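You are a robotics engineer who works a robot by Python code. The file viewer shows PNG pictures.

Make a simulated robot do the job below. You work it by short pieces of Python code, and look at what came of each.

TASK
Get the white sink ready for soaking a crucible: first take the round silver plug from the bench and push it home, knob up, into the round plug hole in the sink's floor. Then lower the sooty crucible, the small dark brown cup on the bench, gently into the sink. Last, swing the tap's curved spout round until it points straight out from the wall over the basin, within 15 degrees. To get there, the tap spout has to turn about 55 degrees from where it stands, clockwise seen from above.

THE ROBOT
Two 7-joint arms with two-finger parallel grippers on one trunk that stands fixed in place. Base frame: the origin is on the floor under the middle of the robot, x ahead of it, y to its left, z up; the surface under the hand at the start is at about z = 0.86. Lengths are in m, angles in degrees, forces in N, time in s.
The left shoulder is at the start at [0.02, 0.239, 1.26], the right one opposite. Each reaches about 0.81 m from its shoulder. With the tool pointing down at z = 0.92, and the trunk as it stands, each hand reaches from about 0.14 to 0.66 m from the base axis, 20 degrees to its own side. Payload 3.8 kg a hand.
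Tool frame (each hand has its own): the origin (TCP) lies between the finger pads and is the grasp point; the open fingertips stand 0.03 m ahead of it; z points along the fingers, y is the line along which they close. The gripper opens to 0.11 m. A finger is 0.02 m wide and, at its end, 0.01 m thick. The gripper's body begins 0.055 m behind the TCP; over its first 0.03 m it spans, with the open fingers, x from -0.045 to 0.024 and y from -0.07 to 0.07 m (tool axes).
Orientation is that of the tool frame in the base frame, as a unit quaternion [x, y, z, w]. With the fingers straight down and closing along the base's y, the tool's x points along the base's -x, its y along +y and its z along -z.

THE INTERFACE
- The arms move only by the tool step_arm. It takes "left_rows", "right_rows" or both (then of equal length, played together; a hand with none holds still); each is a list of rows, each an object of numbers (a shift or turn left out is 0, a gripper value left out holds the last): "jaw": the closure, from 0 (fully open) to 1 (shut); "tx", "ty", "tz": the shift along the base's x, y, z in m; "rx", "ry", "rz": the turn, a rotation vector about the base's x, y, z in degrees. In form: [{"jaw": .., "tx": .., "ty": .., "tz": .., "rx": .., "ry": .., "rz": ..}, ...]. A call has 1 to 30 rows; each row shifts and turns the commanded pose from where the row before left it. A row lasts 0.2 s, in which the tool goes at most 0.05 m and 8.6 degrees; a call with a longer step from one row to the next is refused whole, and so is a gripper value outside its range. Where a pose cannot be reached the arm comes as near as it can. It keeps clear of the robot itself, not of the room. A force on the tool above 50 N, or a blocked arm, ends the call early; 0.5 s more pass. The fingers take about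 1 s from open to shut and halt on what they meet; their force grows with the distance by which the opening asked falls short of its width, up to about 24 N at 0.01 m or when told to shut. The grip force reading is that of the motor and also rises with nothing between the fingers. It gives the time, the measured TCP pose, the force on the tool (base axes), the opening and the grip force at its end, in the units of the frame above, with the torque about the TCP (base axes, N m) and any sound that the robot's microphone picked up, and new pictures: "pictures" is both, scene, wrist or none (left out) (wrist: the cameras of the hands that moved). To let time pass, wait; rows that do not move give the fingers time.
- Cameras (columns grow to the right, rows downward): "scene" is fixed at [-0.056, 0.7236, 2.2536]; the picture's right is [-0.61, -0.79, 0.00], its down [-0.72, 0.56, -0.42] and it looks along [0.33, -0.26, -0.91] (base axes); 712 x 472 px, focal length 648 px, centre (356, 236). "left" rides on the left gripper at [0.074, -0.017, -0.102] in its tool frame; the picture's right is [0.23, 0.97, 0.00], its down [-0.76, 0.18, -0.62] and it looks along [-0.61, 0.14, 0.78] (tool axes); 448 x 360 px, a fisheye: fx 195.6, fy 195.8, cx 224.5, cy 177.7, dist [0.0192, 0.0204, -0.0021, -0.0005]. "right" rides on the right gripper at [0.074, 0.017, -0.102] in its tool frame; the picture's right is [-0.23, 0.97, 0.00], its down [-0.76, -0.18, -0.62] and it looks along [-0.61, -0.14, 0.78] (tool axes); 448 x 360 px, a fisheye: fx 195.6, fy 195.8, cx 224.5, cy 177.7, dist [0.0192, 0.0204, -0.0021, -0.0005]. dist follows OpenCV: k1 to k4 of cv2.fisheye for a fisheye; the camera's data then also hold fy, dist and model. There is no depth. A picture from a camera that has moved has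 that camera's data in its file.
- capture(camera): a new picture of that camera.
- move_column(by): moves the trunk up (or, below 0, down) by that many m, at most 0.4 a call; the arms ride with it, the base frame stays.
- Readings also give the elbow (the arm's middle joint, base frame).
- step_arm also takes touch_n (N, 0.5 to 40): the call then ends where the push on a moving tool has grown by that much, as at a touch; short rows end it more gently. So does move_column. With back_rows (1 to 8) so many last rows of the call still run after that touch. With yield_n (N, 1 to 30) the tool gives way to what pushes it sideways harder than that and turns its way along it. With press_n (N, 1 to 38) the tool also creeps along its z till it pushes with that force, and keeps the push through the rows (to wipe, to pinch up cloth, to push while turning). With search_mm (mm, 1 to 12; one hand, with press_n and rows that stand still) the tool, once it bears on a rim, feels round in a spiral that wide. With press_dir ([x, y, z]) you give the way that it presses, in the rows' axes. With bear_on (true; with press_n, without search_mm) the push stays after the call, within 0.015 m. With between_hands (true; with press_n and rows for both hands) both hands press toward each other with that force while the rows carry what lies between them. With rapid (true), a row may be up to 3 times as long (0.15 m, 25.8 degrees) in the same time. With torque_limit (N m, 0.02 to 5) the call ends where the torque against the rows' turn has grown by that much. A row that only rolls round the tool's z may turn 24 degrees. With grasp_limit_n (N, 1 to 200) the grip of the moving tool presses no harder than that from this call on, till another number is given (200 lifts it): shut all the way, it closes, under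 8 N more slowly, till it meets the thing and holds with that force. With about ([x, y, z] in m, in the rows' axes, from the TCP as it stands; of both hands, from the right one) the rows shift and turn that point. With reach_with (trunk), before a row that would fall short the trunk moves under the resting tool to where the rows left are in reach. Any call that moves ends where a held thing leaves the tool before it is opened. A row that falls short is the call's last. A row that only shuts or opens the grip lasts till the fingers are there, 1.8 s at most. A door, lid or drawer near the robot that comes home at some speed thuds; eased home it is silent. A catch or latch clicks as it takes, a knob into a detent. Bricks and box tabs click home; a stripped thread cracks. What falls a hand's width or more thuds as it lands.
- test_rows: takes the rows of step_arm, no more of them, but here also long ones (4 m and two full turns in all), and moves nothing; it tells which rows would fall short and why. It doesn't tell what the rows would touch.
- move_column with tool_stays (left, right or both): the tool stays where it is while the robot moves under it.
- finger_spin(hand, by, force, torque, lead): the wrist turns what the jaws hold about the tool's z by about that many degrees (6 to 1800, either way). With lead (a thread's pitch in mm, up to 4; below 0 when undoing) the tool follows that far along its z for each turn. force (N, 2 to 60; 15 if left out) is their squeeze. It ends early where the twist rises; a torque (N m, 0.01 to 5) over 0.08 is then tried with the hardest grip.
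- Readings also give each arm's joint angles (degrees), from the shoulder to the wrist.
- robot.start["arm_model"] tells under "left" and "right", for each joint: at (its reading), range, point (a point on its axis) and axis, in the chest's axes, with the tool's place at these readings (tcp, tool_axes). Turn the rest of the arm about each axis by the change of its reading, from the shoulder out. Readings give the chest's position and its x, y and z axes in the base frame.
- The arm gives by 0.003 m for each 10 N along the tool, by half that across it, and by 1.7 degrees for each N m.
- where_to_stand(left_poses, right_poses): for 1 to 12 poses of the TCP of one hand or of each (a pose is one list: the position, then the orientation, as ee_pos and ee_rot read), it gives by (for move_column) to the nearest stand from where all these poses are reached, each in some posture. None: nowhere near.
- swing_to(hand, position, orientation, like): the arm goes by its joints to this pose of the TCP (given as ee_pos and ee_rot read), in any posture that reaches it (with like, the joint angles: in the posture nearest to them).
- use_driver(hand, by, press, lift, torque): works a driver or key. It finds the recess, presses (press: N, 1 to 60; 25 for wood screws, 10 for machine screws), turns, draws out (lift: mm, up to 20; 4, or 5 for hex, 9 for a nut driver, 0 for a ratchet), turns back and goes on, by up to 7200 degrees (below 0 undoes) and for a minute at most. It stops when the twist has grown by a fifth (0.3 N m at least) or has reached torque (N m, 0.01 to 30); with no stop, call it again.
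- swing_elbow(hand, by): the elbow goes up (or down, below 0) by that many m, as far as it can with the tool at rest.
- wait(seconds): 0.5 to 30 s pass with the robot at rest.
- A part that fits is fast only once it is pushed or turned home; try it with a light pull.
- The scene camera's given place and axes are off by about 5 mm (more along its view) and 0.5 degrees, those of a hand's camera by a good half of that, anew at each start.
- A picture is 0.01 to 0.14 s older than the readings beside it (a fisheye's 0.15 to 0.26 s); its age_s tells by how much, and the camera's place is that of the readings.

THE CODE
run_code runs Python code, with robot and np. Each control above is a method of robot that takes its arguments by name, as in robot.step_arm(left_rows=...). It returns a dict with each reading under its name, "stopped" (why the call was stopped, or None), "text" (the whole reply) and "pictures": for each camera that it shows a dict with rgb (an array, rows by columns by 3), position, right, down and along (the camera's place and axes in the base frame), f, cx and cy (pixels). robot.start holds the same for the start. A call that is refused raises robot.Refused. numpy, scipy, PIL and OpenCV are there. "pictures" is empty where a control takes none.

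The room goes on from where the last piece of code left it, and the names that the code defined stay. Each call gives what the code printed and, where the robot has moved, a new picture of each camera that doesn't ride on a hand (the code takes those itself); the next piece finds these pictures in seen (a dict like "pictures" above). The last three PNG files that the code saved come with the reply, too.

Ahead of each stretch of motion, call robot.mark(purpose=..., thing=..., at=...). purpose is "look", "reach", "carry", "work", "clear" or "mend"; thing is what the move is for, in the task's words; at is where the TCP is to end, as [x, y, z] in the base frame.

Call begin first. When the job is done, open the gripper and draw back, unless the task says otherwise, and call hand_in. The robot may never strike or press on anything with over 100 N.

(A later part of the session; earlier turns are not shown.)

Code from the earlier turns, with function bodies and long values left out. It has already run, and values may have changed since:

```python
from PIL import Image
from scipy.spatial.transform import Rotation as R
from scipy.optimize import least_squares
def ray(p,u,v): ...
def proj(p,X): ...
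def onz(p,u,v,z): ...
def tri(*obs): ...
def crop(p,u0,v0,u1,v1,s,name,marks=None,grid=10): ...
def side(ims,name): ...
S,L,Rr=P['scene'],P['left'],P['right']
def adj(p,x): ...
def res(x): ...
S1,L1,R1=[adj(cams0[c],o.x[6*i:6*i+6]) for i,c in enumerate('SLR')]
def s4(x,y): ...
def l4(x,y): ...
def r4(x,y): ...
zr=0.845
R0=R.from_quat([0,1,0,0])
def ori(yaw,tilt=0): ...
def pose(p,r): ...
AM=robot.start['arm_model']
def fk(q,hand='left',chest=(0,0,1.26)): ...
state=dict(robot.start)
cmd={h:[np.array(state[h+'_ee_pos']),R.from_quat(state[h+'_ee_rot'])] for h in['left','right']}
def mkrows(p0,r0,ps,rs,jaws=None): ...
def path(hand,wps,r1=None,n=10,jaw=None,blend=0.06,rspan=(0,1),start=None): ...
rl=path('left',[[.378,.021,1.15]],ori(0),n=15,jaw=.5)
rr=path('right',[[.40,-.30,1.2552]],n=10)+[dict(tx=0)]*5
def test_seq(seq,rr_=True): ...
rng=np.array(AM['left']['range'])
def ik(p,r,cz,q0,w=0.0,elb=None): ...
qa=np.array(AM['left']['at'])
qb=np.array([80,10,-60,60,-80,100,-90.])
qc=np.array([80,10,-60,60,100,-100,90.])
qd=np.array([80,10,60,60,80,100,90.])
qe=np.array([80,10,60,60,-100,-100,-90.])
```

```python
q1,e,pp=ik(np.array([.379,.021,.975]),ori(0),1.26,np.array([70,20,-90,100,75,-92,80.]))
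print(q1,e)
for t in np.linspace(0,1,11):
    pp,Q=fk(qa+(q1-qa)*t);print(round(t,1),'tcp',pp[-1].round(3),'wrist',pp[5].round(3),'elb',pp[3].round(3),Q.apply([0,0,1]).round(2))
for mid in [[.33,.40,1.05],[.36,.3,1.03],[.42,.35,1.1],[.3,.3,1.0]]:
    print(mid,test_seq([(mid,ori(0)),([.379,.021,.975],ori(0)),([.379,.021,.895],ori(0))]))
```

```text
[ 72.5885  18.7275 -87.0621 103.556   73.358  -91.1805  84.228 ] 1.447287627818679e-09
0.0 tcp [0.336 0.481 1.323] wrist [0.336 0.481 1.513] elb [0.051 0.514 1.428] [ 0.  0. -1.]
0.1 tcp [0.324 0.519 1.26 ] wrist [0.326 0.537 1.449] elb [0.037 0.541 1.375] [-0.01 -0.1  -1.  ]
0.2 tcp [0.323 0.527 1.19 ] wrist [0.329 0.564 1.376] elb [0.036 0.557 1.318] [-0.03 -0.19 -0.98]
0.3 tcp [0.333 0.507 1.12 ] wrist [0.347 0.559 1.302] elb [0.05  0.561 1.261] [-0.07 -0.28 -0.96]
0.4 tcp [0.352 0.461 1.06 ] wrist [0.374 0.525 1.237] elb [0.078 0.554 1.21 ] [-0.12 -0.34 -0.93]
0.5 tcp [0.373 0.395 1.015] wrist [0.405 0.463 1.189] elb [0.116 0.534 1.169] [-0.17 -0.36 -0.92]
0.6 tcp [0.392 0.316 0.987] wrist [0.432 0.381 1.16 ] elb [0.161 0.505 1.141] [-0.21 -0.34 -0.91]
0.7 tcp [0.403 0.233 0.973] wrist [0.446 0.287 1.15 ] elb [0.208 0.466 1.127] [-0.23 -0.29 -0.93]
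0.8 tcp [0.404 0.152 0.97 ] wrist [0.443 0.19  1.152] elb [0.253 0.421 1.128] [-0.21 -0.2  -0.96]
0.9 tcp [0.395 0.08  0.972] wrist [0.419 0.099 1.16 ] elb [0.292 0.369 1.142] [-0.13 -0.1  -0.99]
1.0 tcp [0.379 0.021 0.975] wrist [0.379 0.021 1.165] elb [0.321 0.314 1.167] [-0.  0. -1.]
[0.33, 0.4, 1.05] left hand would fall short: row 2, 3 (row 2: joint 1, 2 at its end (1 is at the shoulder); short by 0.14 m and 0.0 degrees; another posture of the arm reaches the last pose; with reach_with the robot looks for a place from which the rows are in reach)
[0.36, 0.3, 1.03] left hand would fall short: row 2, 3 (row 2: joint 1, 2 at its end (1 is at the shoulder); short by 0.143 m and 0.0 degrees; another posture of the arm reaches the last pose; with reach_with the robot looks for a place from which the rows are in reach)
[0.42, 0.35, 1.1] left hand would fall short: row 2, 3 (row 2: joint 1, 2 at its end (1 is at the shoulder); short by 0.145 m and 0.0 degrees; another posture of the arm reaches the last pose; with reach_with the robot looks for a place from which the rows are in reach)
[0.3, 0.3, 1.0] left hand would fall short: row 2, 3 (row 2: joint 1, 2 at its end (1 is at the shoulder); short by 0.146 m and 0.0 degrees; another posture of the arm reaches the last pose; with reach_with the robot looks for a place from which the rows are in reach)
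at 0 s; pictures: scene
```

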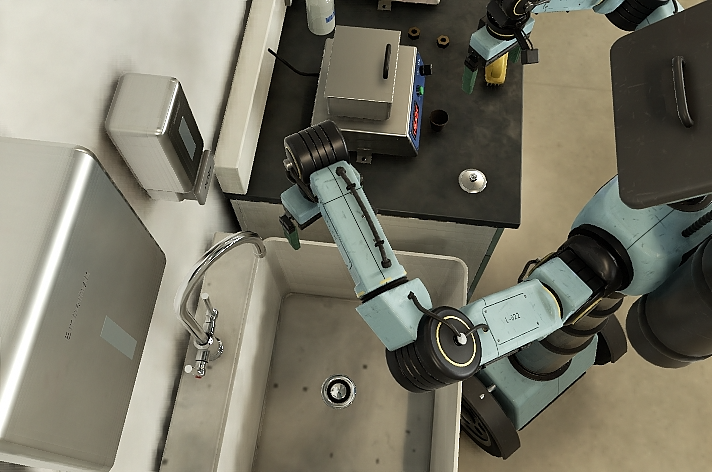

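```python
def show(r,hand='left'):
    global state
    state=r
    print('stopped:',r['stopped'],'t',r['time'])
    for k in['ee_pos','ee_rot','force','torque','gripper_width','grasp_force','joint angles','elbow']:print(' ',k,r[hand+'_'+k])
    print('  chest',r['chest position'])
    for l in r['text'].split('\n'):
        if not l.startswith(('left_','right_','time','chest','trunk')):print('  >',l)
def apply(hand,rows):
    for w in rows:
        cmd[hand][0]=cmd[hand][0]+[w.get('tx',0),w.get('ty',0),w.get('tz',0)]
        cmd[hand][1]=R.from_rotvec([w.get('rx',0),w.get('ry',0),w.get('rz',0)],degrees=True)*cmd[hand][1]
def sync(hand='left'):
    cmd[hand]=[np.array(state[hand+'_ee_pos']),R.from_quat(state[hand+'_ee_rot'])]
def go(rl=None,rr=None,**kw):
    if rl is not None:kw['left_rows']=rl
    if rr is not None:kw['right_rows']=rr
    r=robot.step_arm(**kw);show(r)
    if rl is not None:apply('left',rl)
    if rr is not None:apply('right',rr)
    if r['stopped']:sync('left');sync('right')
    return r
rl=path('left',[[.36,.25,1.15]],ori(0),n=9,jaw=.5)
rr=path('right',[[.41,-.28,1.2552]],n=9)
t=robot.test_rows(left_rows=rl,right_rows=rr)['text'];print(t)
if 'short' not in t:
    robot.mark(purpose='reach',thing='round silver plug',at=[.379,.021,.975])
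    r=go(rl,rr,pictures='wrist');L2=r['pictures']['left'];R2=r['pictures']['right']
    crop(L2,0,0,448,240,3,'a.png',grid=20);crop(R2,0,0,448,240,3,'b.png',grid=20)
    qn=np.array(r['left_joint angles'])
    for t in np.linspace(0,1,11):
        pp,Q=fk(qn+(q1-qn)*t);print(round(t,1),'tcp',pp[-1].round(3),'wrist',pp[5].round(3),'elb',pp[3].round(3),Q.apply([0,0,1]).round(2))
```

```text
every row is in reach
stopped: None t 2.5
  ee_pos [0.3569, 0.2517, 1.151]
  ee_rot [0.0, 1.0, 0.0, 0.0]
  force [-0.5, 0.2, -0.4]
  torque [0.0, -0.01, 0.01]
  gripper_width 0.055
  grasp_force 0.1
  joint angles [-31.5, 135.3, 34.0, 123.1, 119.9, -65.6, 51.9]
  elbow [0.1646, 0.4557, 1.4531]
  chest [0.0003, 0.0013, 1.2583]
  > left joints allow a turn about the tool's z of: [230.0, -130.0]
  > right joints allow a turn about the tool's z of: [310.0, -40.0]
0.0 tcp [0.358 0.251 1.153] wrist [0.358 0.251 1.343] elb [0.167 0.454 1.453] [ 0.  0. -1.]
0.1 tcp [0.364 0.332 1.157] wrist [0.351 0.338 1.347] elb [0.113 0.501 1.425] [ 0.06 -0.03 -1.  ]
0.2 tcp [0.355 0.389 1.138] wrist [0.337 0.408 1.326] elb [0.072 0.536 1.378] [ 0.09 -0.1  -0.99]
0.3 tcp [0.345 0.413 1.099] wrist [0.328 0.45  1.284] elb [0.05  0.556 1.317] [ 0.09 -0.19 -0.98]
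0.4 tcp [0.344 0.402 1.051] wrist [0.331 0.459 1.232] elb [0.051 0.561 1.25 ] [ 0.07 -0.3  -0.95]
0.5 tcp [0.353 0.359 1.007] wrist [0.35  0.433 1.182] elb [0.075 0.55  1.189] [ 0.01 -0.39 -0.92]
0.6 tcp [0.366 0.293 0.976] wrist [0.377 0.376 1.147] elb [0.118 0.524 1.142] [-0.06 -0.44 -0.9 ]
0.7 tcp [0.377 0.214 0.962] wrist [0.402 0.295 1.132] elb [0.172 0.485 1.115] [-0.13 -0.42 -0.9 ]
0.8 tcp [0.382 0.137 0.961] wrist [0.414 0.201 1.137] elb [0.23  0.435 1.112] [-0.17 -0.34 -0.93]
0.9 tcp [0.381 0.071 0.966] wrist [0.406 0.106 1.151] elb [0.282 0.377 1.13 ] [-0.14 -0.19 -0.97]
1.0 tcp [0.379 0.021 0.975] wrist [0.379 0.021 1.165] elb [0.321 0.314 1.167] [-0.  0. -1.]
at 2 s; pictures: scene, a.png, b.png
```

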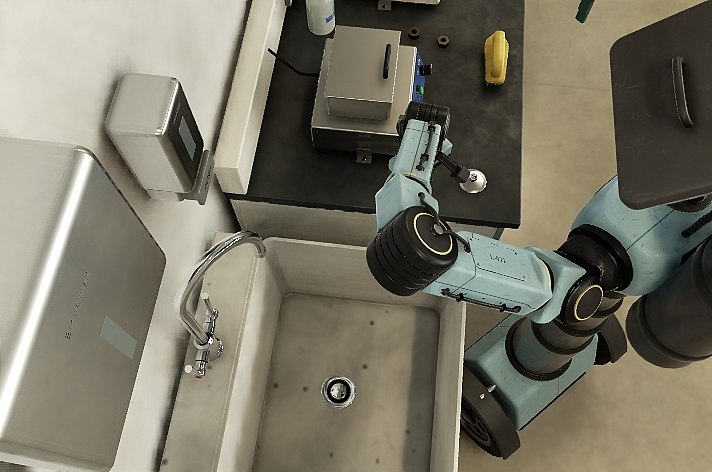

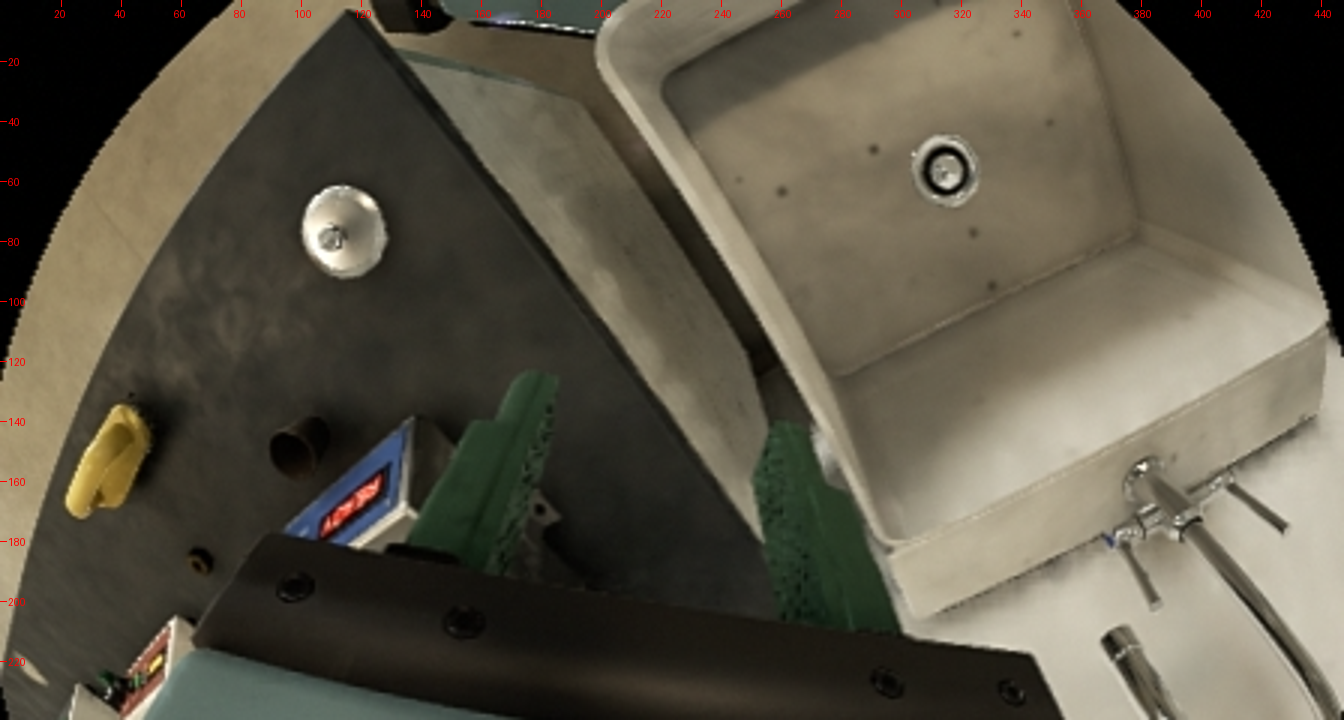

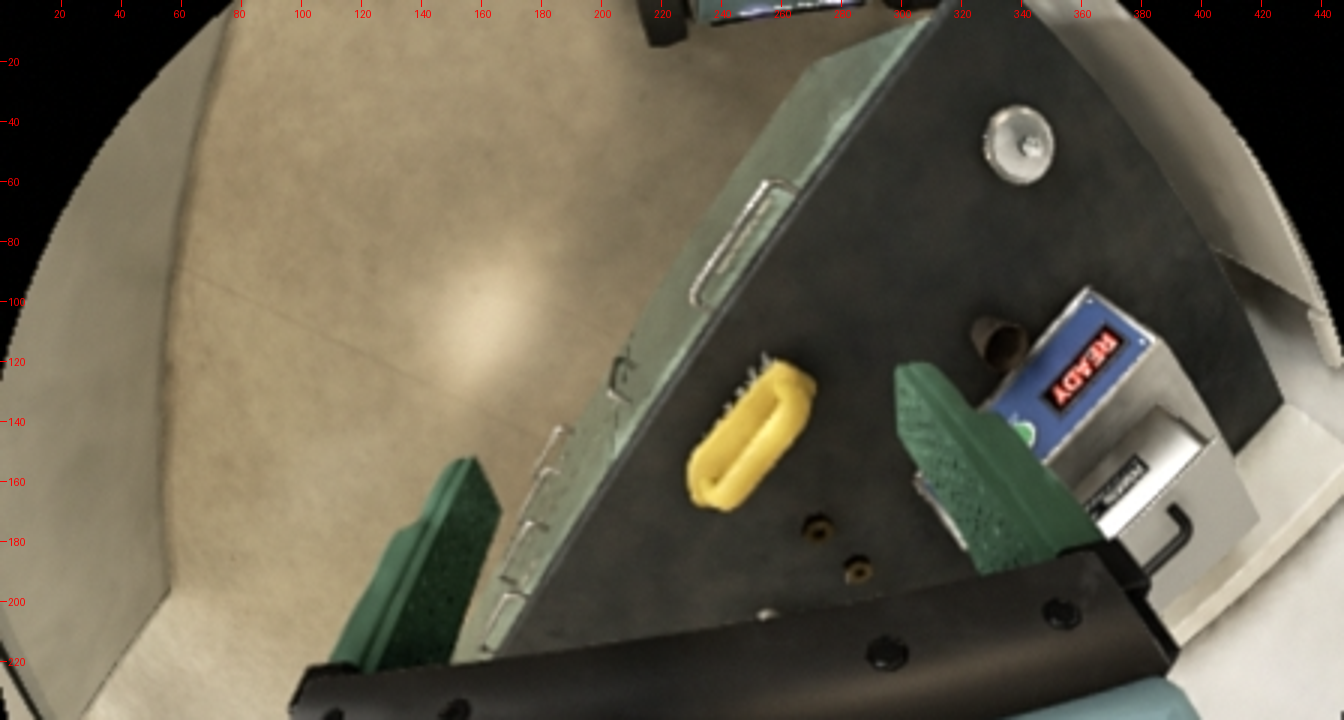

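```python
S2=seen['scene']
r=robot.swing_to(hand='left',position=[.379,.021,.965],orientation=[0,1,0,0],like=[float(x) for x in q1]);show(r);sync()
L3=robot.capture(camera='left')['pictures']['left'];R3=robot.capture(camera='right')['pictures']['right']
crop(L3,0,0,448,240,3,'a.png',grid=20)
u,v=proj(L3,[.379,.021,.865]).astype(int);crop(L3,u-55,v-55,u+55,v+55,9,'b.png')
```

```text
Traceback (most recent call last):
  File "code10", line 3, in <module>
    r=robot.swing_to(hand='left',position=[.379,.021,.965],orientation=[0,1,0,0],like=[float(x) for x in q1]);show(r);sync()
Refused: it found no way there; nothing moved
at 2 s; pictures: scene
```

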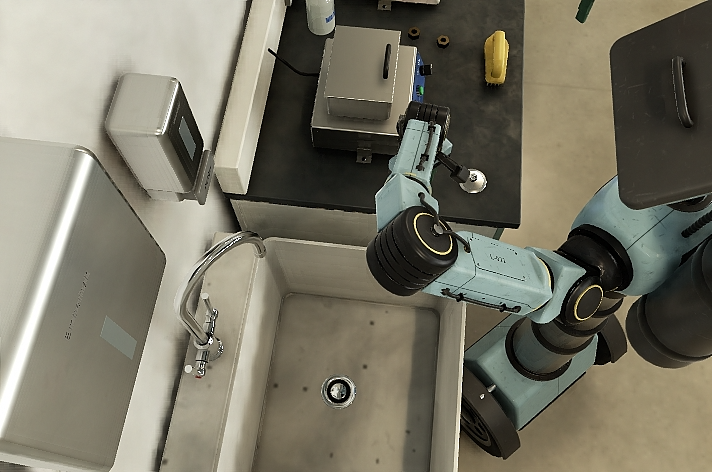

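```python
def dev(qA,qB):
    T=np.array([fk(qA+(qB-qA)*t)[0][-1] for t in np.linspace(0,1,21)])
    a,b=T[0],T[-1];d=b-a
    s=np.clip((T-a)@d/(d@d),0,1)
    lin=a+np.linspace(0,1,21)[:,None]*d
    return np.linalg.norm(T-a-s[:,None]*d,axis=1).max().round(3),np.linalg.norm(T-lin,axis=1).max().round(3),(T[:,2].min()-min(a[2],b[2])).round(3)
for goal in [[.379,.021,.965],[.379,.021,1.0],[.37,.12,1.03],[.36,.22,1.05]]:
  for el in[1.1,1.16,1.22,1.28,1.34,1.4]:
    q,e,pp=ik(np.array(goal),ori(0),1.26,q1,elb=el)
    print(goal,el,q.round(0),round(e,4),dev(qn,q))
```

```text
[0.379, 0.021, 0.965] 1.1 [  58.   16.  -72.  103.   61. -103.   78.] 0.0 (np.float64(0.209), np.float64(0.266), np.float64(-0.032))
[0.379, 0.021, 0.965] 1.16 [ 71.  19. -87. 103.  72. -91.  84.] 0.0 (np.float64(0.188), np.float64(0.249), np.float64(-0.014))
[0.379, 0.021, 0.965] 1.22 [  84.   18. -102.  103.   81.  -78.   87.] 0.0 (np.float64(0.171), np.float64(0.231), np.float64(0.0))
[0.379, 0.021, 0.965] 1.28 [  96.   14. -116.  103.   90.  -65.   88.] 0.0 (np.float64(0.155), np.float64(0.213), np.float64(0.0))
[0.379, 0.021, 0.965] 1.34 [ 103.   10. -124.  103.   97.  -56.   87.] 0.0 (np.float64(0.145), np.float64(0.202), np.float64(0.0))
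[0.379, 0.021, 0.965] 1.4 [ 109.    5. -132.  103.  104.  -49.   85.] 0.0001 (np.float64(0.136), np.float64(0.19), np.float64(0.0))
[0.379, 0.021, 1.0] 1.1 [  58.   15.  -66.  105.   62. -110.   78.] 0.0 (np.float64(0.198), np.float64(0.264), np.float64(-0.045))
[0.379, 0.021, 1.0] 1.16 [ 71.  18. -81. 105.  73. -97.  84.] 0.0 (np.float64(0.179), np.float64(0.247), np.float64(-0.025))
[0.379, 0.021, 1.0] 1.22 [ 83.  19. -95. 105.  82. -85.  87.] 0.0 (np.float64(0.164), np.float64(0.23), np.float64(-0.007))
[0.379, 0.021, 1.0] 1.28 [  95.   16. -108.  105.   91.  -72.   87.] 0.0 (np.float64(0.15), np.float64(0.215), np.float64(0.0))
[0.379, 0.021, 1.0] 1.34 [ 107.   11. -122.  105.  101.  -59.   86.] 0.0 (np.float64(0.136), np.float64(0.197), np.float64(0.0))
[0.379, 0.021, 1.0] 1.4 [ 112.    8. -128.  105.  106.  -53.   84.] 0.0001 (np.float64(0.13), np.float64(0.189), np.float64(0.0))
[0.37, 0.12, 1.03] 1.1 [  55.   30.  -56.  118.   68. -115.   74.] 0.0 (np.float64(0.179), np.float64(0.218), np.float64(-0.029))
[0.37, 0.12, 1.03] 1.16 [  67.   35.  -71.  118.   76. -103.   78.] 0.0 (np.float64(0.168), np.float64(0.208), np.float64(-0.018))
[0.37, 0.12, 1.03] 1.22 [ 81.  37. -88. 118.  83. -91.  81.] 0.0 (np.float64(0.158), np.float64(0.198), np.float64(-0.008))
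[0.37, 0.12, 1.03] 1.28 [  96.   36. -104.  118.   89.  -78.   82.] 0.0 (np.float64(0.149), np.float64(0.188), np.float64(-0.001))
[0.37, 0.12, 1.03] 1.34 [ 109.   31. -120.  118.   96.  -66.   81.] 0.0 (np.float64(0.138), np.float64(0.174), np.float64(-0.0))
[0.37, 0.12, 1.03] 1.4 [ 118.   26. -130.  118.  102.  -55.   79.] 0.0 (np.float64(0.128), np.float64(0.163), np.float64(-0.001))
[0.36, 0.22, 1.05] 1.1 [  50.   46.  -46.  125.   74. -115.   65.] 0.0 (np.float64(0.171), np.float64(0.177), np.float64(-0.013))
[0.36, 0.22, 1.05] 1.16 [  60.   51.  -58.  125.   78. -107.   67.] 0.0 (np.float64(0.168), np.float64(0.174), np.float64(-0.01))
[0.36, 0.22, 1.05] 1.22 [ 77.  55. -79. 125.  84. -94.  69.] 0.0 (np.float64(0.164), np.float64(0.172), np.float64(-0.006))
[0.36, 0.22, 1.05] 1.28 [  97.   55. -102.  125.   90.  -82.   69.] 0.0 (np.float64(0.16), np.float64(0.168), np.float64(-0.004))
[0.36, 0.22, 1.05] 1.34 [ 115.   50. -124.  125.   95.  -70.   69.] 0.0 (np.float64(0.151), np.float64(0.159), np.float64(-0.004))
[0.36, 0.22, 1.05] 1.4 [ 128.   42. -141.  125.  103.  -56.   66.] 0.0 (np.float64(0.138), np.float64(0.145), np.float64(-0.008))
at 2 s; pictures: none, as the robot has not moved
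```

```python
done=False
for goal,el in [([.379,.021,.97],1.28),([.379,.021,.97],1.34),([.379,.021,.97],1.4),([.379,.021,1.0],1.4)]:
    q,e,pp=ik(np.array(goal),ori(0),1.26,q1,elb=el)
    try:
        r=robot.swing_to(hand='left',position=goal,orientation=[0,1,0,0],like=[float(x) for x in q]);show(r);sync();done=True;print(goal,el);break
    except robot.Refused as ex: print(goal,el,ex)
if done:
    L3=robot.capture(camera='left')['pictures']['left'];R3=robot.capture(camera='right')['pictures']['right']
    crop(L3,0,0,448,240,3,'a.png',grid=20)
    u,v=proj(L3,[.379,.021,.865]).astype(int);crop(L3,u-55,v-55,u+55,v+55,9,'b.png')
```

```text
[0.379, 0.021, 0.97] 1.28 it found no way there; nothing moved
[0.379, 0.021, 0.97] 1.34 it found no way there; nothing moved
[0.379, 0.021, 0.97] 1.4 it found no way there; nothing moved
[0.379, 0.021, 1.0] 1.4 it found no way there; nothing moved
at 2 s; pictures: scene
```

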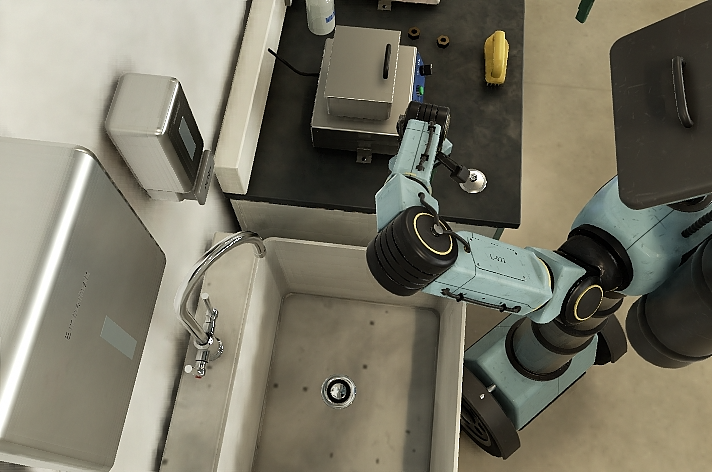

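```python
done=False
for goal,el in [([.375,.07,1.0],1.34),([.37,.12,1.03],1.28),([.37,.12,1.03],1.34),([.37,.12,1.03],1.4),([.365,.17,1.06],1.34),([.36,.22,1.05],1.28),([.36,.22,1.05],1.36)]:
    q,e,pp=ik(np.array(goal),ori(0),1.26,q1,elb=el)
    try:
        r=robot.swing_to(hand='left',position=goal,orientation=[0,1,0,0],like=[float(x) for x in q]);show(r);sync();done=True;print(goal,el);break
    except robot.Refused as ex: print(goal,el,ex)
if done:
    L3=robot.capture(camera='left')['pictures']['left'];R3=robot.capture(camera='right')['pictures']['right']
    crop(L3,0,0,448,240,3,'a.png',grid=20)
    u,v=proj(L3,[.379,.021,.865]).astype(int);crop(L3,u-55,v-55,u+55,v+55,9,'b.png')
```

```text
[0.375, 0.07, 1.0] 1.34 it found no way there; nothing moved
[0.37, 0.12, 1.03] 1.28 it found no way there; nothing moved
[0.37, 0.12, 1.03] 1.34 it found no way there; nothing moved
[0.37, 0.12, 1.03] 1.4 it found no way there; nothing moved
stopped: None t 8.6
  ee_pos [0.3646, 0.1703, 1.0594]
  ee_rot [0.0, 1.0, -0.001, -0.002]
  force [-0.8, -0.8, -0.9]
  torque [0.01, -0.03, -0.01]
  gripper_width 0.055
  grasp_force 0.0
  joint angles [108.4, 43.3, -113.7, 122.0, 96.2, -73.9, 75.1]
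  elbow [0.2623, 0.4386, 1.3298]
  chest [-0.0006, 0.0005, 1.2608]
[0.365, 0.17, 1.06] 1.34
at 9 s; pictures: scene, a.png, b.png
```

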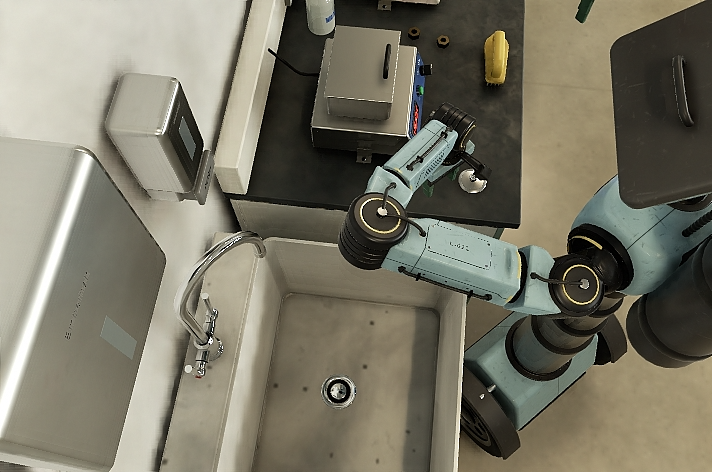

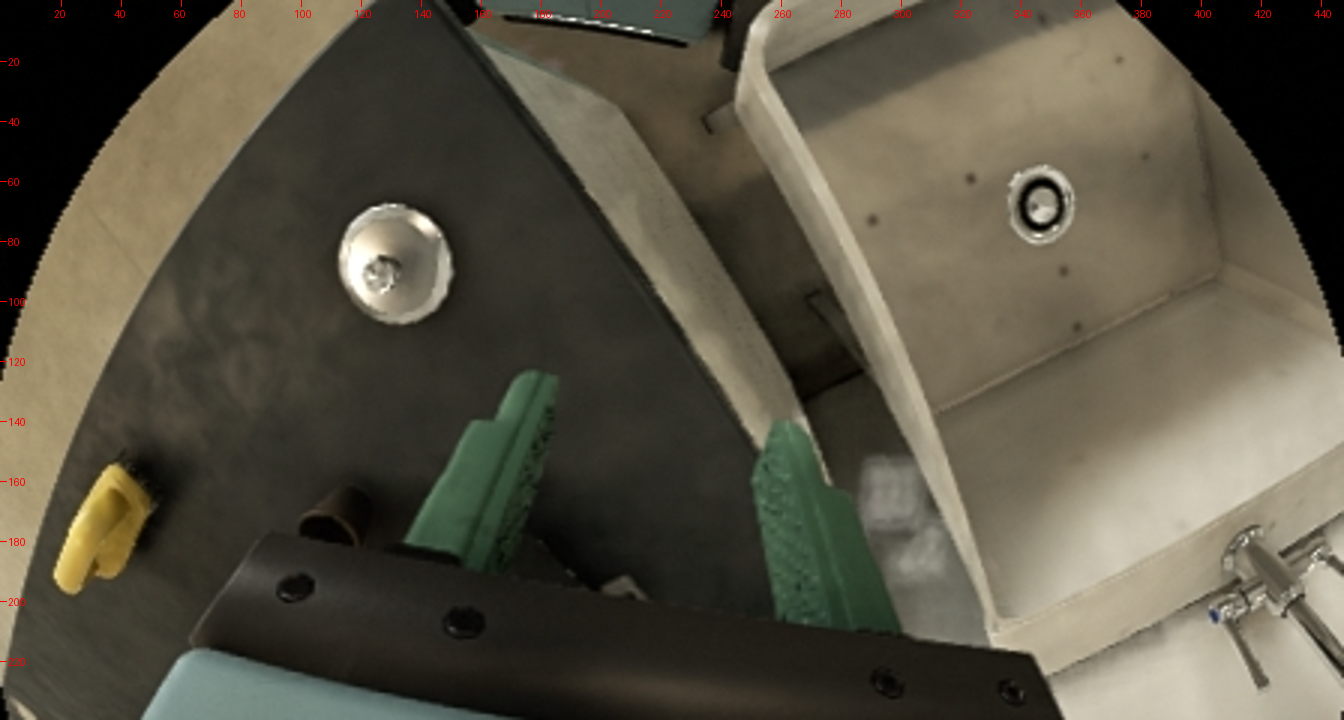

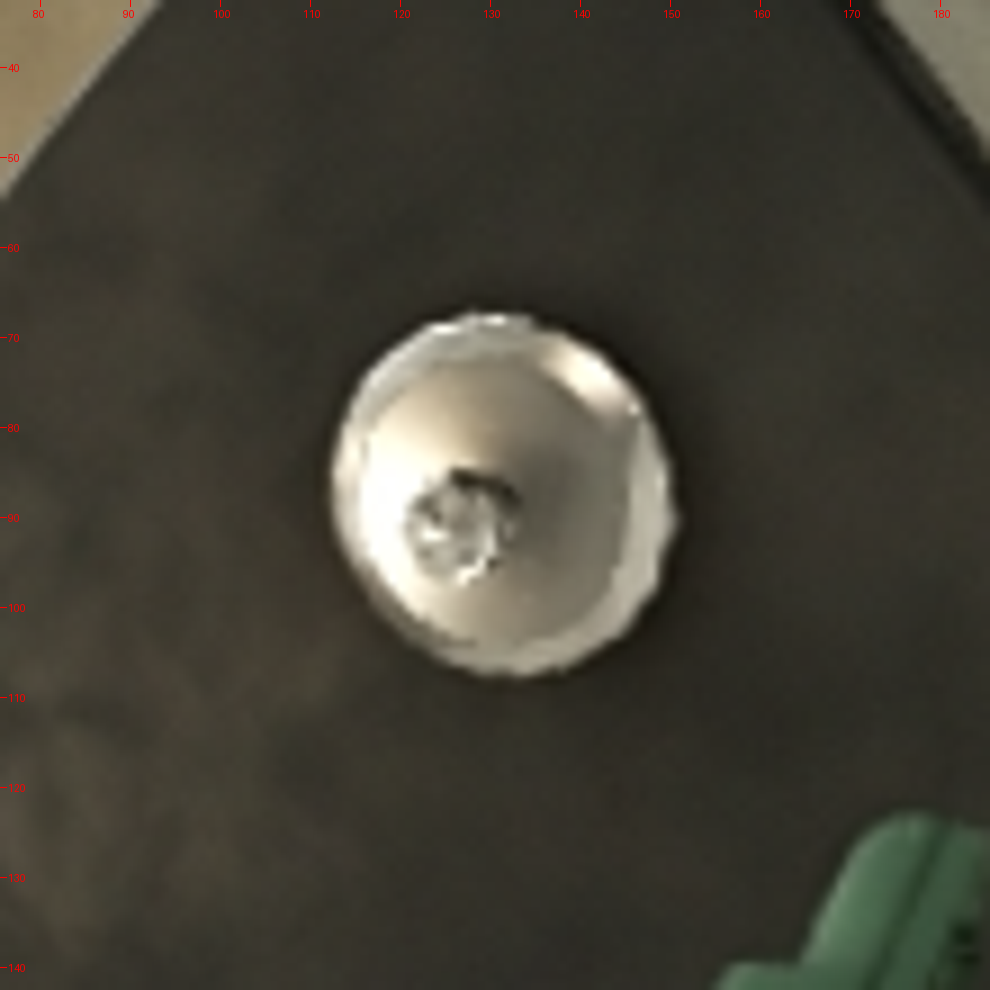

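```python
print('knob',tri((L3,126.3,91.3),(L2,110,78.5),(L,75.6,70.2),(Rr,222.8,58.3),(R2,343,48.3)))
print('disc',tri((L3,131.5,87.3),(L2,114.3,76.7),(L,78.1,68.8),(Rr,223,57.8),(R2,339,47.7)))
print(test_seq([([.379,.021,.95],ori(0)),([.379,.021,.895],ori(0)),([.379,.021,.96],ori(0)),([.227,.554,.95],ori(0)),([.227,.554,.65],ori(0)),([.227,.554,.575],ori(0)),([.27,.42,.97],ori(0)),([.42,.08,1.0],ori(35,15)),([.55,-.014,.97],ori(45,15)),([.55,-.014,.895],ori(45,15)),([.55,-.014,.97],ori(45,15)),([.42,.08,1.0],ori(45,15)),([.27,.42,.97],ori(45,15)),([.27,.42,.585],ori(45,15))],False))
rl=path('left',[[.379,.021,.99],[.379,.021,.95]],ori(0),n=8,jaw=.55)
t=robot.test_rows(left_rows=rl)['text'];print(t)
if 'short' not in t:
    robot.mark(purpose='reach',thing='round silver plug',at=[.379,.021,.9])
    r=go(rl)
    L4=robot.capture(camera='left')['pictures']['left'];R4=robot.capture(camera='right')['pictures']['right']
    crop(L4,0,0,448,240,3,'a.png',grid=20)
    u,v=proj(L4,[.379,.021,.865]).astype(int);crop(L4,u-55,v-55,u+55,v+55,9,'b.png')
    crop(R4,280,0,448,140,7,'c.png')
```

```text
knob (array([0.3779, 0.0228, 0.8827]), [0.0023, 0.0014, 0.0024, 0.0002, 0.0008])
disc (array([0.3772, 0.0223, 0.8651]), [0.0009, 0.0009, 0.0007, 0.0011, 0.0005])
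every row is in reach
every row is in reach
stopped: None t 10.5
  ee_pos [0.3809, 0.0207, 0.9503]
  ee_rot [0.0, 1.0, 0.0, 0.0]
  force [-0.5, -0.1, 0.2]
  torque [0.0, 0.01, 0.0]
  gripper_width 0.0497
  grasp_force 0.1
  joint angles [92.8, 13.9, -114.7, 101.8, 87.6, -66.0, 87.9]
  elbow [0.3396, 0.2912, 1.2645]
  chest [-0.0002, -0.0007, 1.2597]
  > left joints allow a turn about the tool's z of: [260.0, -80.0]
at 10 s; pictures: scene, a.png, b.png, c.png
```

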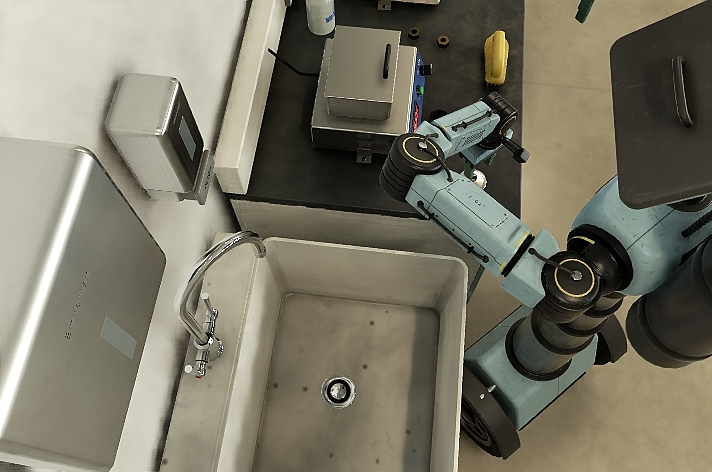

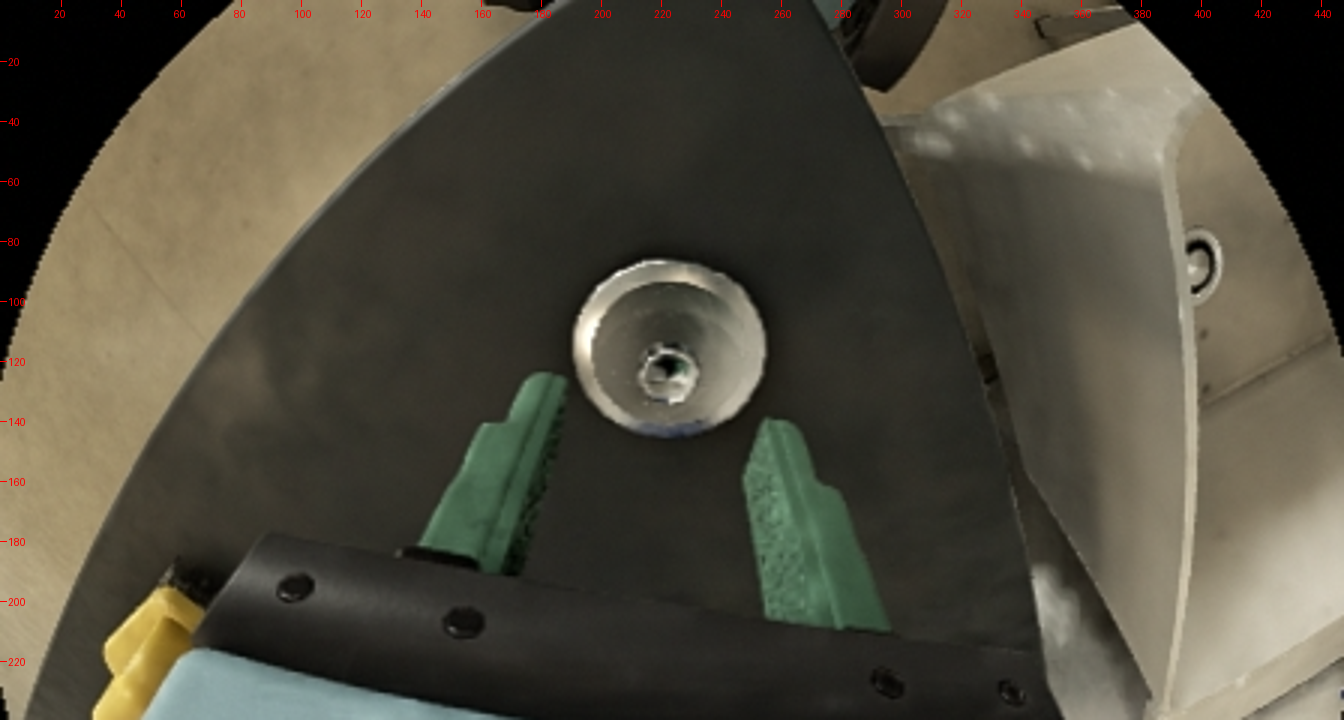

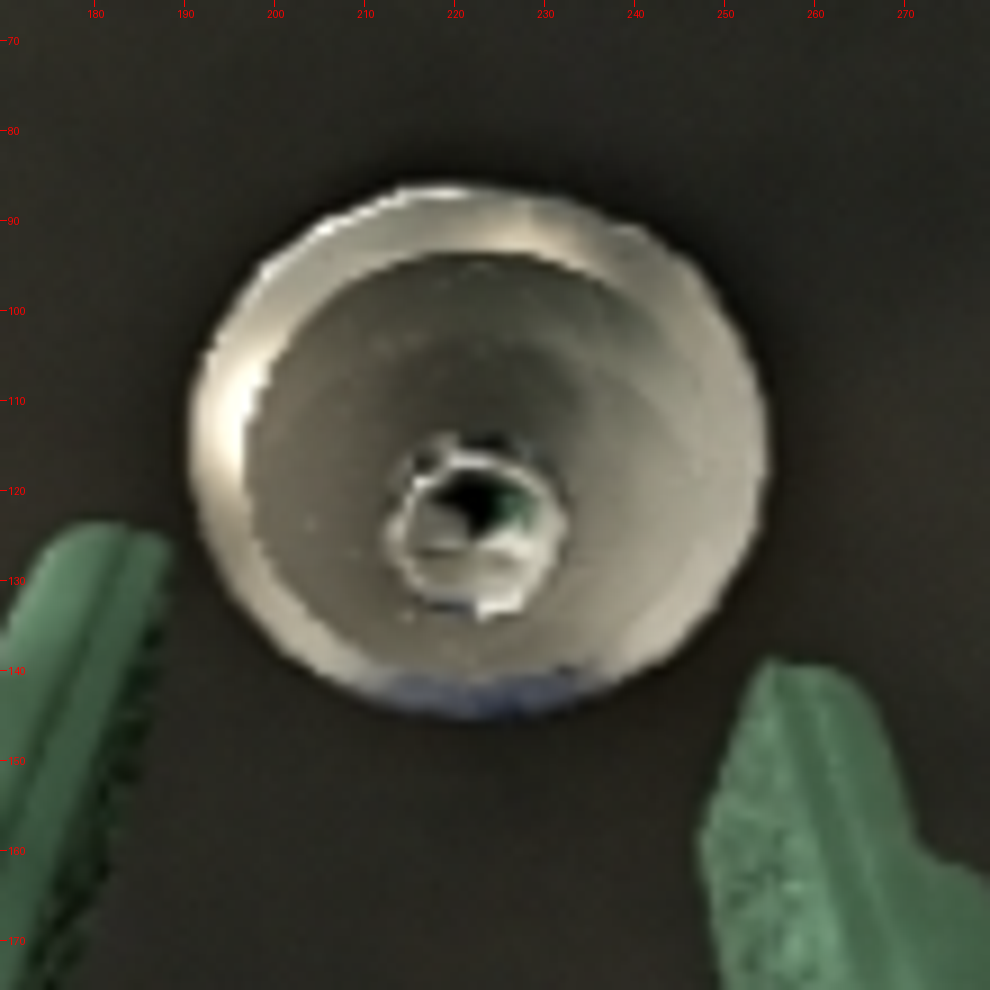

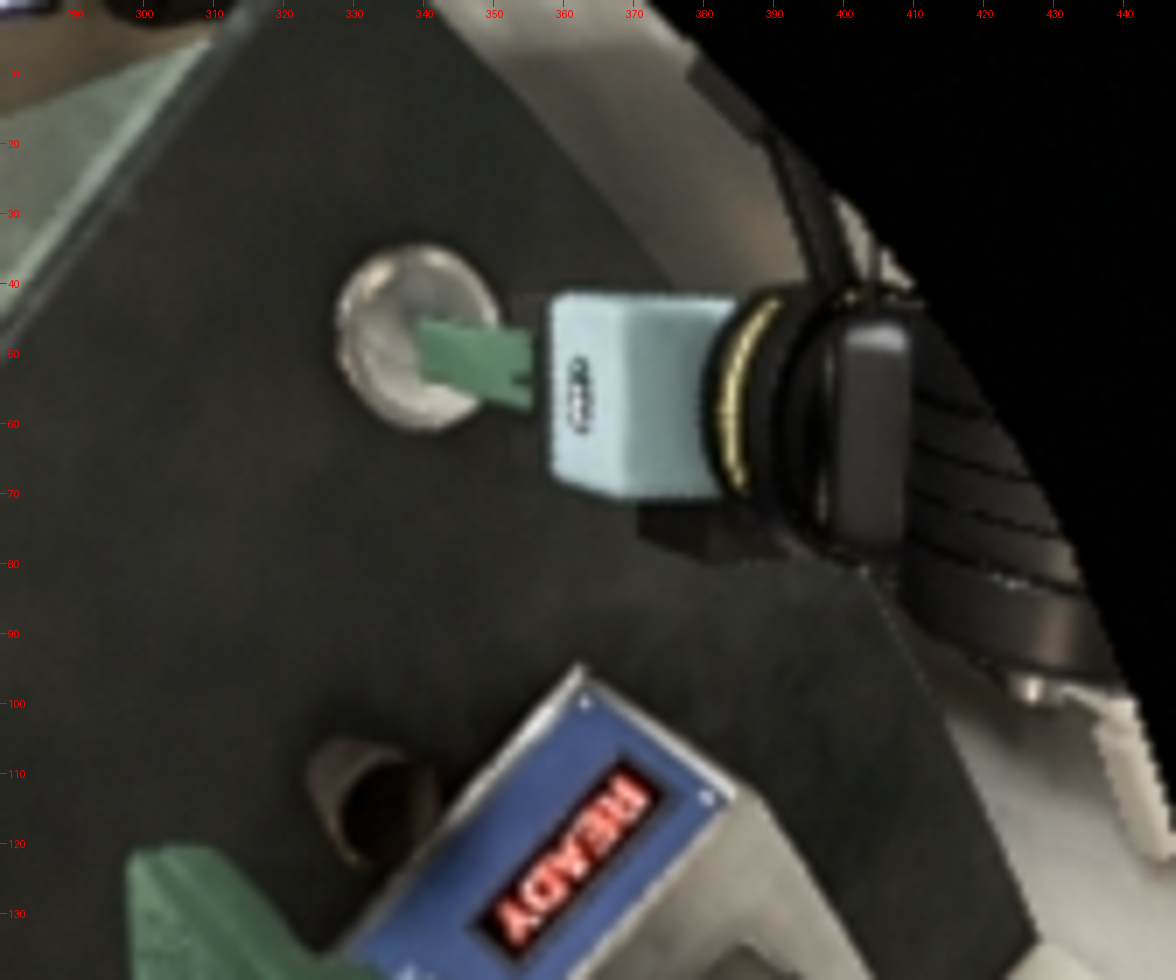

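```python
from scipy.ndimage import map_coordinates,gaussian_filter
def edge_pts(p,c,r0,r1,n=48,thr=None,sign=-1):
    g=p['rgb'].astype(float).mean(2);out=[]
    for a in np.linspace(0,2*np.pi,n,endpoint=False):
        rr=np.arange(r0,r1,.1);u=c[0]+rr*np.cos(a);v=c[1]+rr*np.sin(a)
        val=map_coordinates(g,[v,u],order=1)
        idx=np.where(val>thr)[0] if sign<0 else np.where(val<thr)[0]
        if len(idx) and idx[-1]<len(rr)-1:out.append((u[idx[-1]],v[idx[-1]]))
    return np.array(out)
def fitc(obs,x0,fixz=None,fixr=None):
    def f(x):
        z=x[2] if fixz is None else fixz; rad=x[3] if fixr is None else fixr
        return np.array([np.linalg.norm(onz(p,u,v,z)[:2]-x[:2])-rad for p,E in obs for u,v in E])*1000
    o=least_squares(f,x0,loss='soft_l1',f_scale=.5);return o.x,np.std(o.fun).round(2)
E4=edge_pts(L4,(222.5,115.5),22,36,thr=85);E3=edge_pts(L3,(131.5,87.3),14,26,thr=95);E2=edge_pts(L2,(114.3,76.7),10,20,thr=100)
print(fitc([(L4,E4),(L3,E3)],[.378,.022,.865,.033]))
print(fitc([(L4,E4),(L3,E3),(L2,E2)],[.378,.022,.865,.033]))
print(tri((L3,126.2,91.5),(L4,222.3,124.8)))
for z in[.86,.865,.87]:print(z,fitc([(L4,E4)],[.378,.022,z,.033],fixz=z))
for z in[.875,.88,.885,.89]:print(onz(L4,222.3,124.8,z),np.linalg.norm(onz(L4,212.5,124.8,z)-onz(L4,232,124.8,z)))
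Ein=np.array([(222,93.5),(210,96),(201,103),(196.7,115),(200,128),(208,137),(233,95.5),(241,100),(238,137),(222,141)])
for z in[.865,.868,.871]:print(z,fitc([(L4,Ein)],[.378,.022,z,.033],fixz=z))
T=np.array(state['left_ee_pos']);w=state['left_gripper_width']/2
mk=[T+[sx*.01,sy*w,dz] for sx in(-1,0,1) for sy in(-1,1) for dz in(-.03,-.02,0)]
crop(L4,150,80,300,200,8,'a.png',marks=proj(L4,mk))
```

```text
(array([0.3785, 0.0173, 0.8594, 0.0336]), np.float64(1.65))
(array([0.3786, 0.0174, 0.8586, 0.0338]), np.float64(1.43))
(array([0.3802, 0.0177, 0.8759]), [0.0015, 0.0015])
0.86 (array([0.3767, 0.0174, 0.8602, 0.033 ]), np.float64(1.28))
0.865 (array([0.3748, 0.0171, 0.8658, 0.0321]), np.float64(1.25))
0.87 (array([0.3729, 0.0167, 0.87  , 0.0313]), np.float64(1.21))
[0.379 0.018 0.875] 0.01892584905042492
[0.3769 0.0176 0.88  ] 0.018390615762799777
[0.3748 0.0171 0.885 ] 0.017855382475174635
[0.3727 0.0167 0.89  ] 0.017320149187549504
0.865 (array([0.3762, 0.0176, 0.865 , 0.0263]), np.float64(0.31))
0.868 (array([0.375 , 0.0174, 0.868 , 0.0259]), np.float64(0.31))
0.871 (array([0.3739, 0.0171, 0.8701, 0.0254]), np.float64(0.3))
at 10 s; pictures: a.png
```

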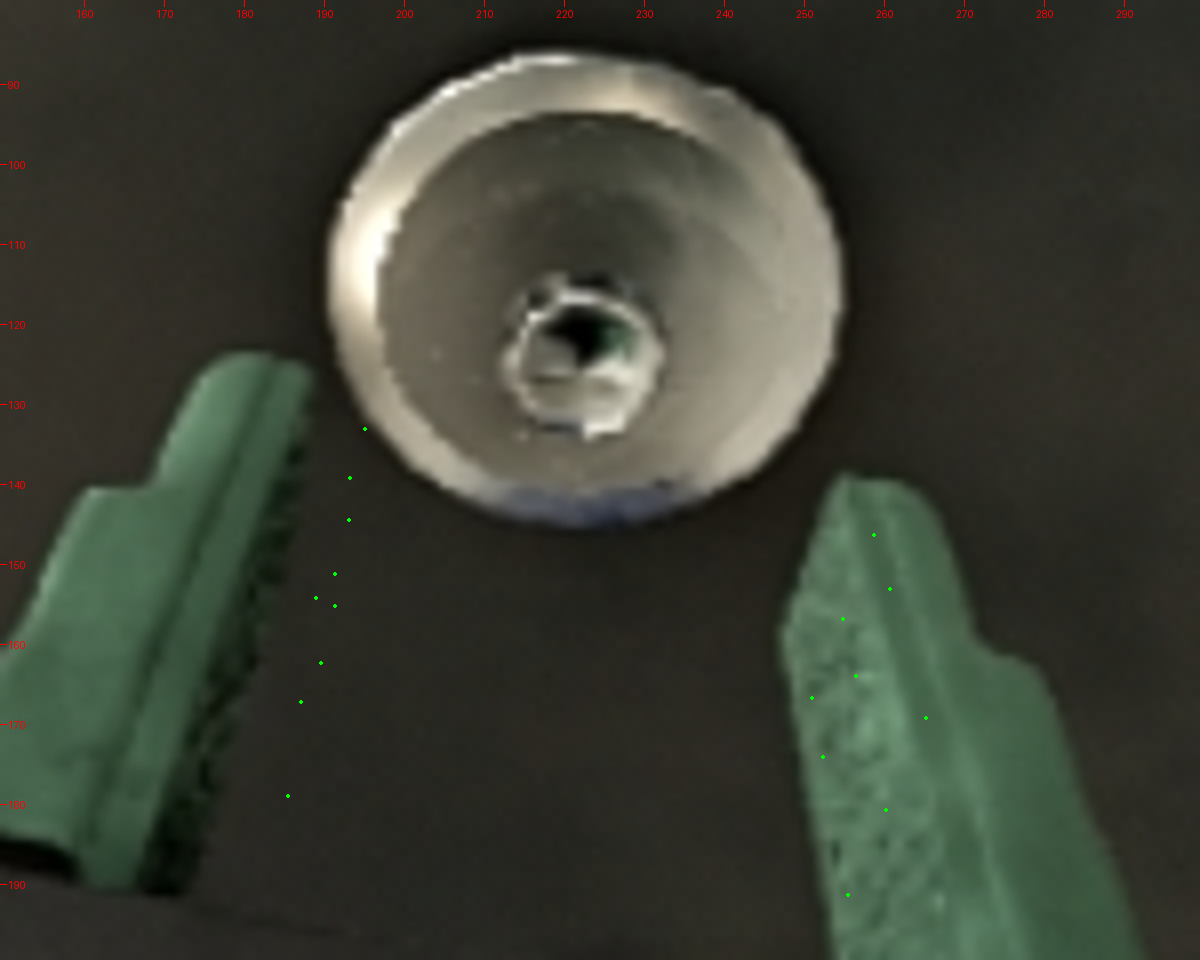

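```python
def tips(T,w,Q=R0): return [np.array(T)+Q.apply([sx*.01,sy*w/2,.03]) for sy in(-1,1) for sx in(1,-1)]
TR=state['right_ee_pos'];print(TR,state['right_ee_rot'],state['right_gripper_width'])
mR=proj(R4,tips(TR,.11));print(mR)
side([crop(R4,130,135,190,195,10,None,marks=mR),crop(R4,275,105,335,165,10,None,marks=mR)],'a.png')
mL=proj(L,tips(robot.start['left_ee_pos'],.11));print(mL)
side([crop(L,115,100,175,160,10,None,marks=mL),crop(L,260,130,320,190,10,None,marks=mL)],'b.png')
def bright(p,g=.5):
    q=dict(p);q['rgb']=(255*(p['rgb']/255.)**g).astype(np.uint8);return q
i1=crop(bright(L4),50,165,400,265,4,None,grid=20);i2=crop(bright(R4),50,175,400,275,4,None,grid=20)
o_=Image.new('RGB',(1400,800));o_.paste(i1,(0,0));o_.paste(i2,(0,400));o_.save('c.png')
```

```text
[0.4085, -0.2795, 1.2544] [0.0, 1.0, 0.0, 0.0] 0.1099
[[156.7084 150.3875]
 [165.9325 169.6074]
 [293.8059 121.9721]
 [294.8393 144.6943]]
[[156.1802 125.2098]
 [155.108  147.6471]
 [292.4136 153.5959]
 [283.1385 172.4868]]
at 10 s; pictures: a.png, b.png, c.png
```

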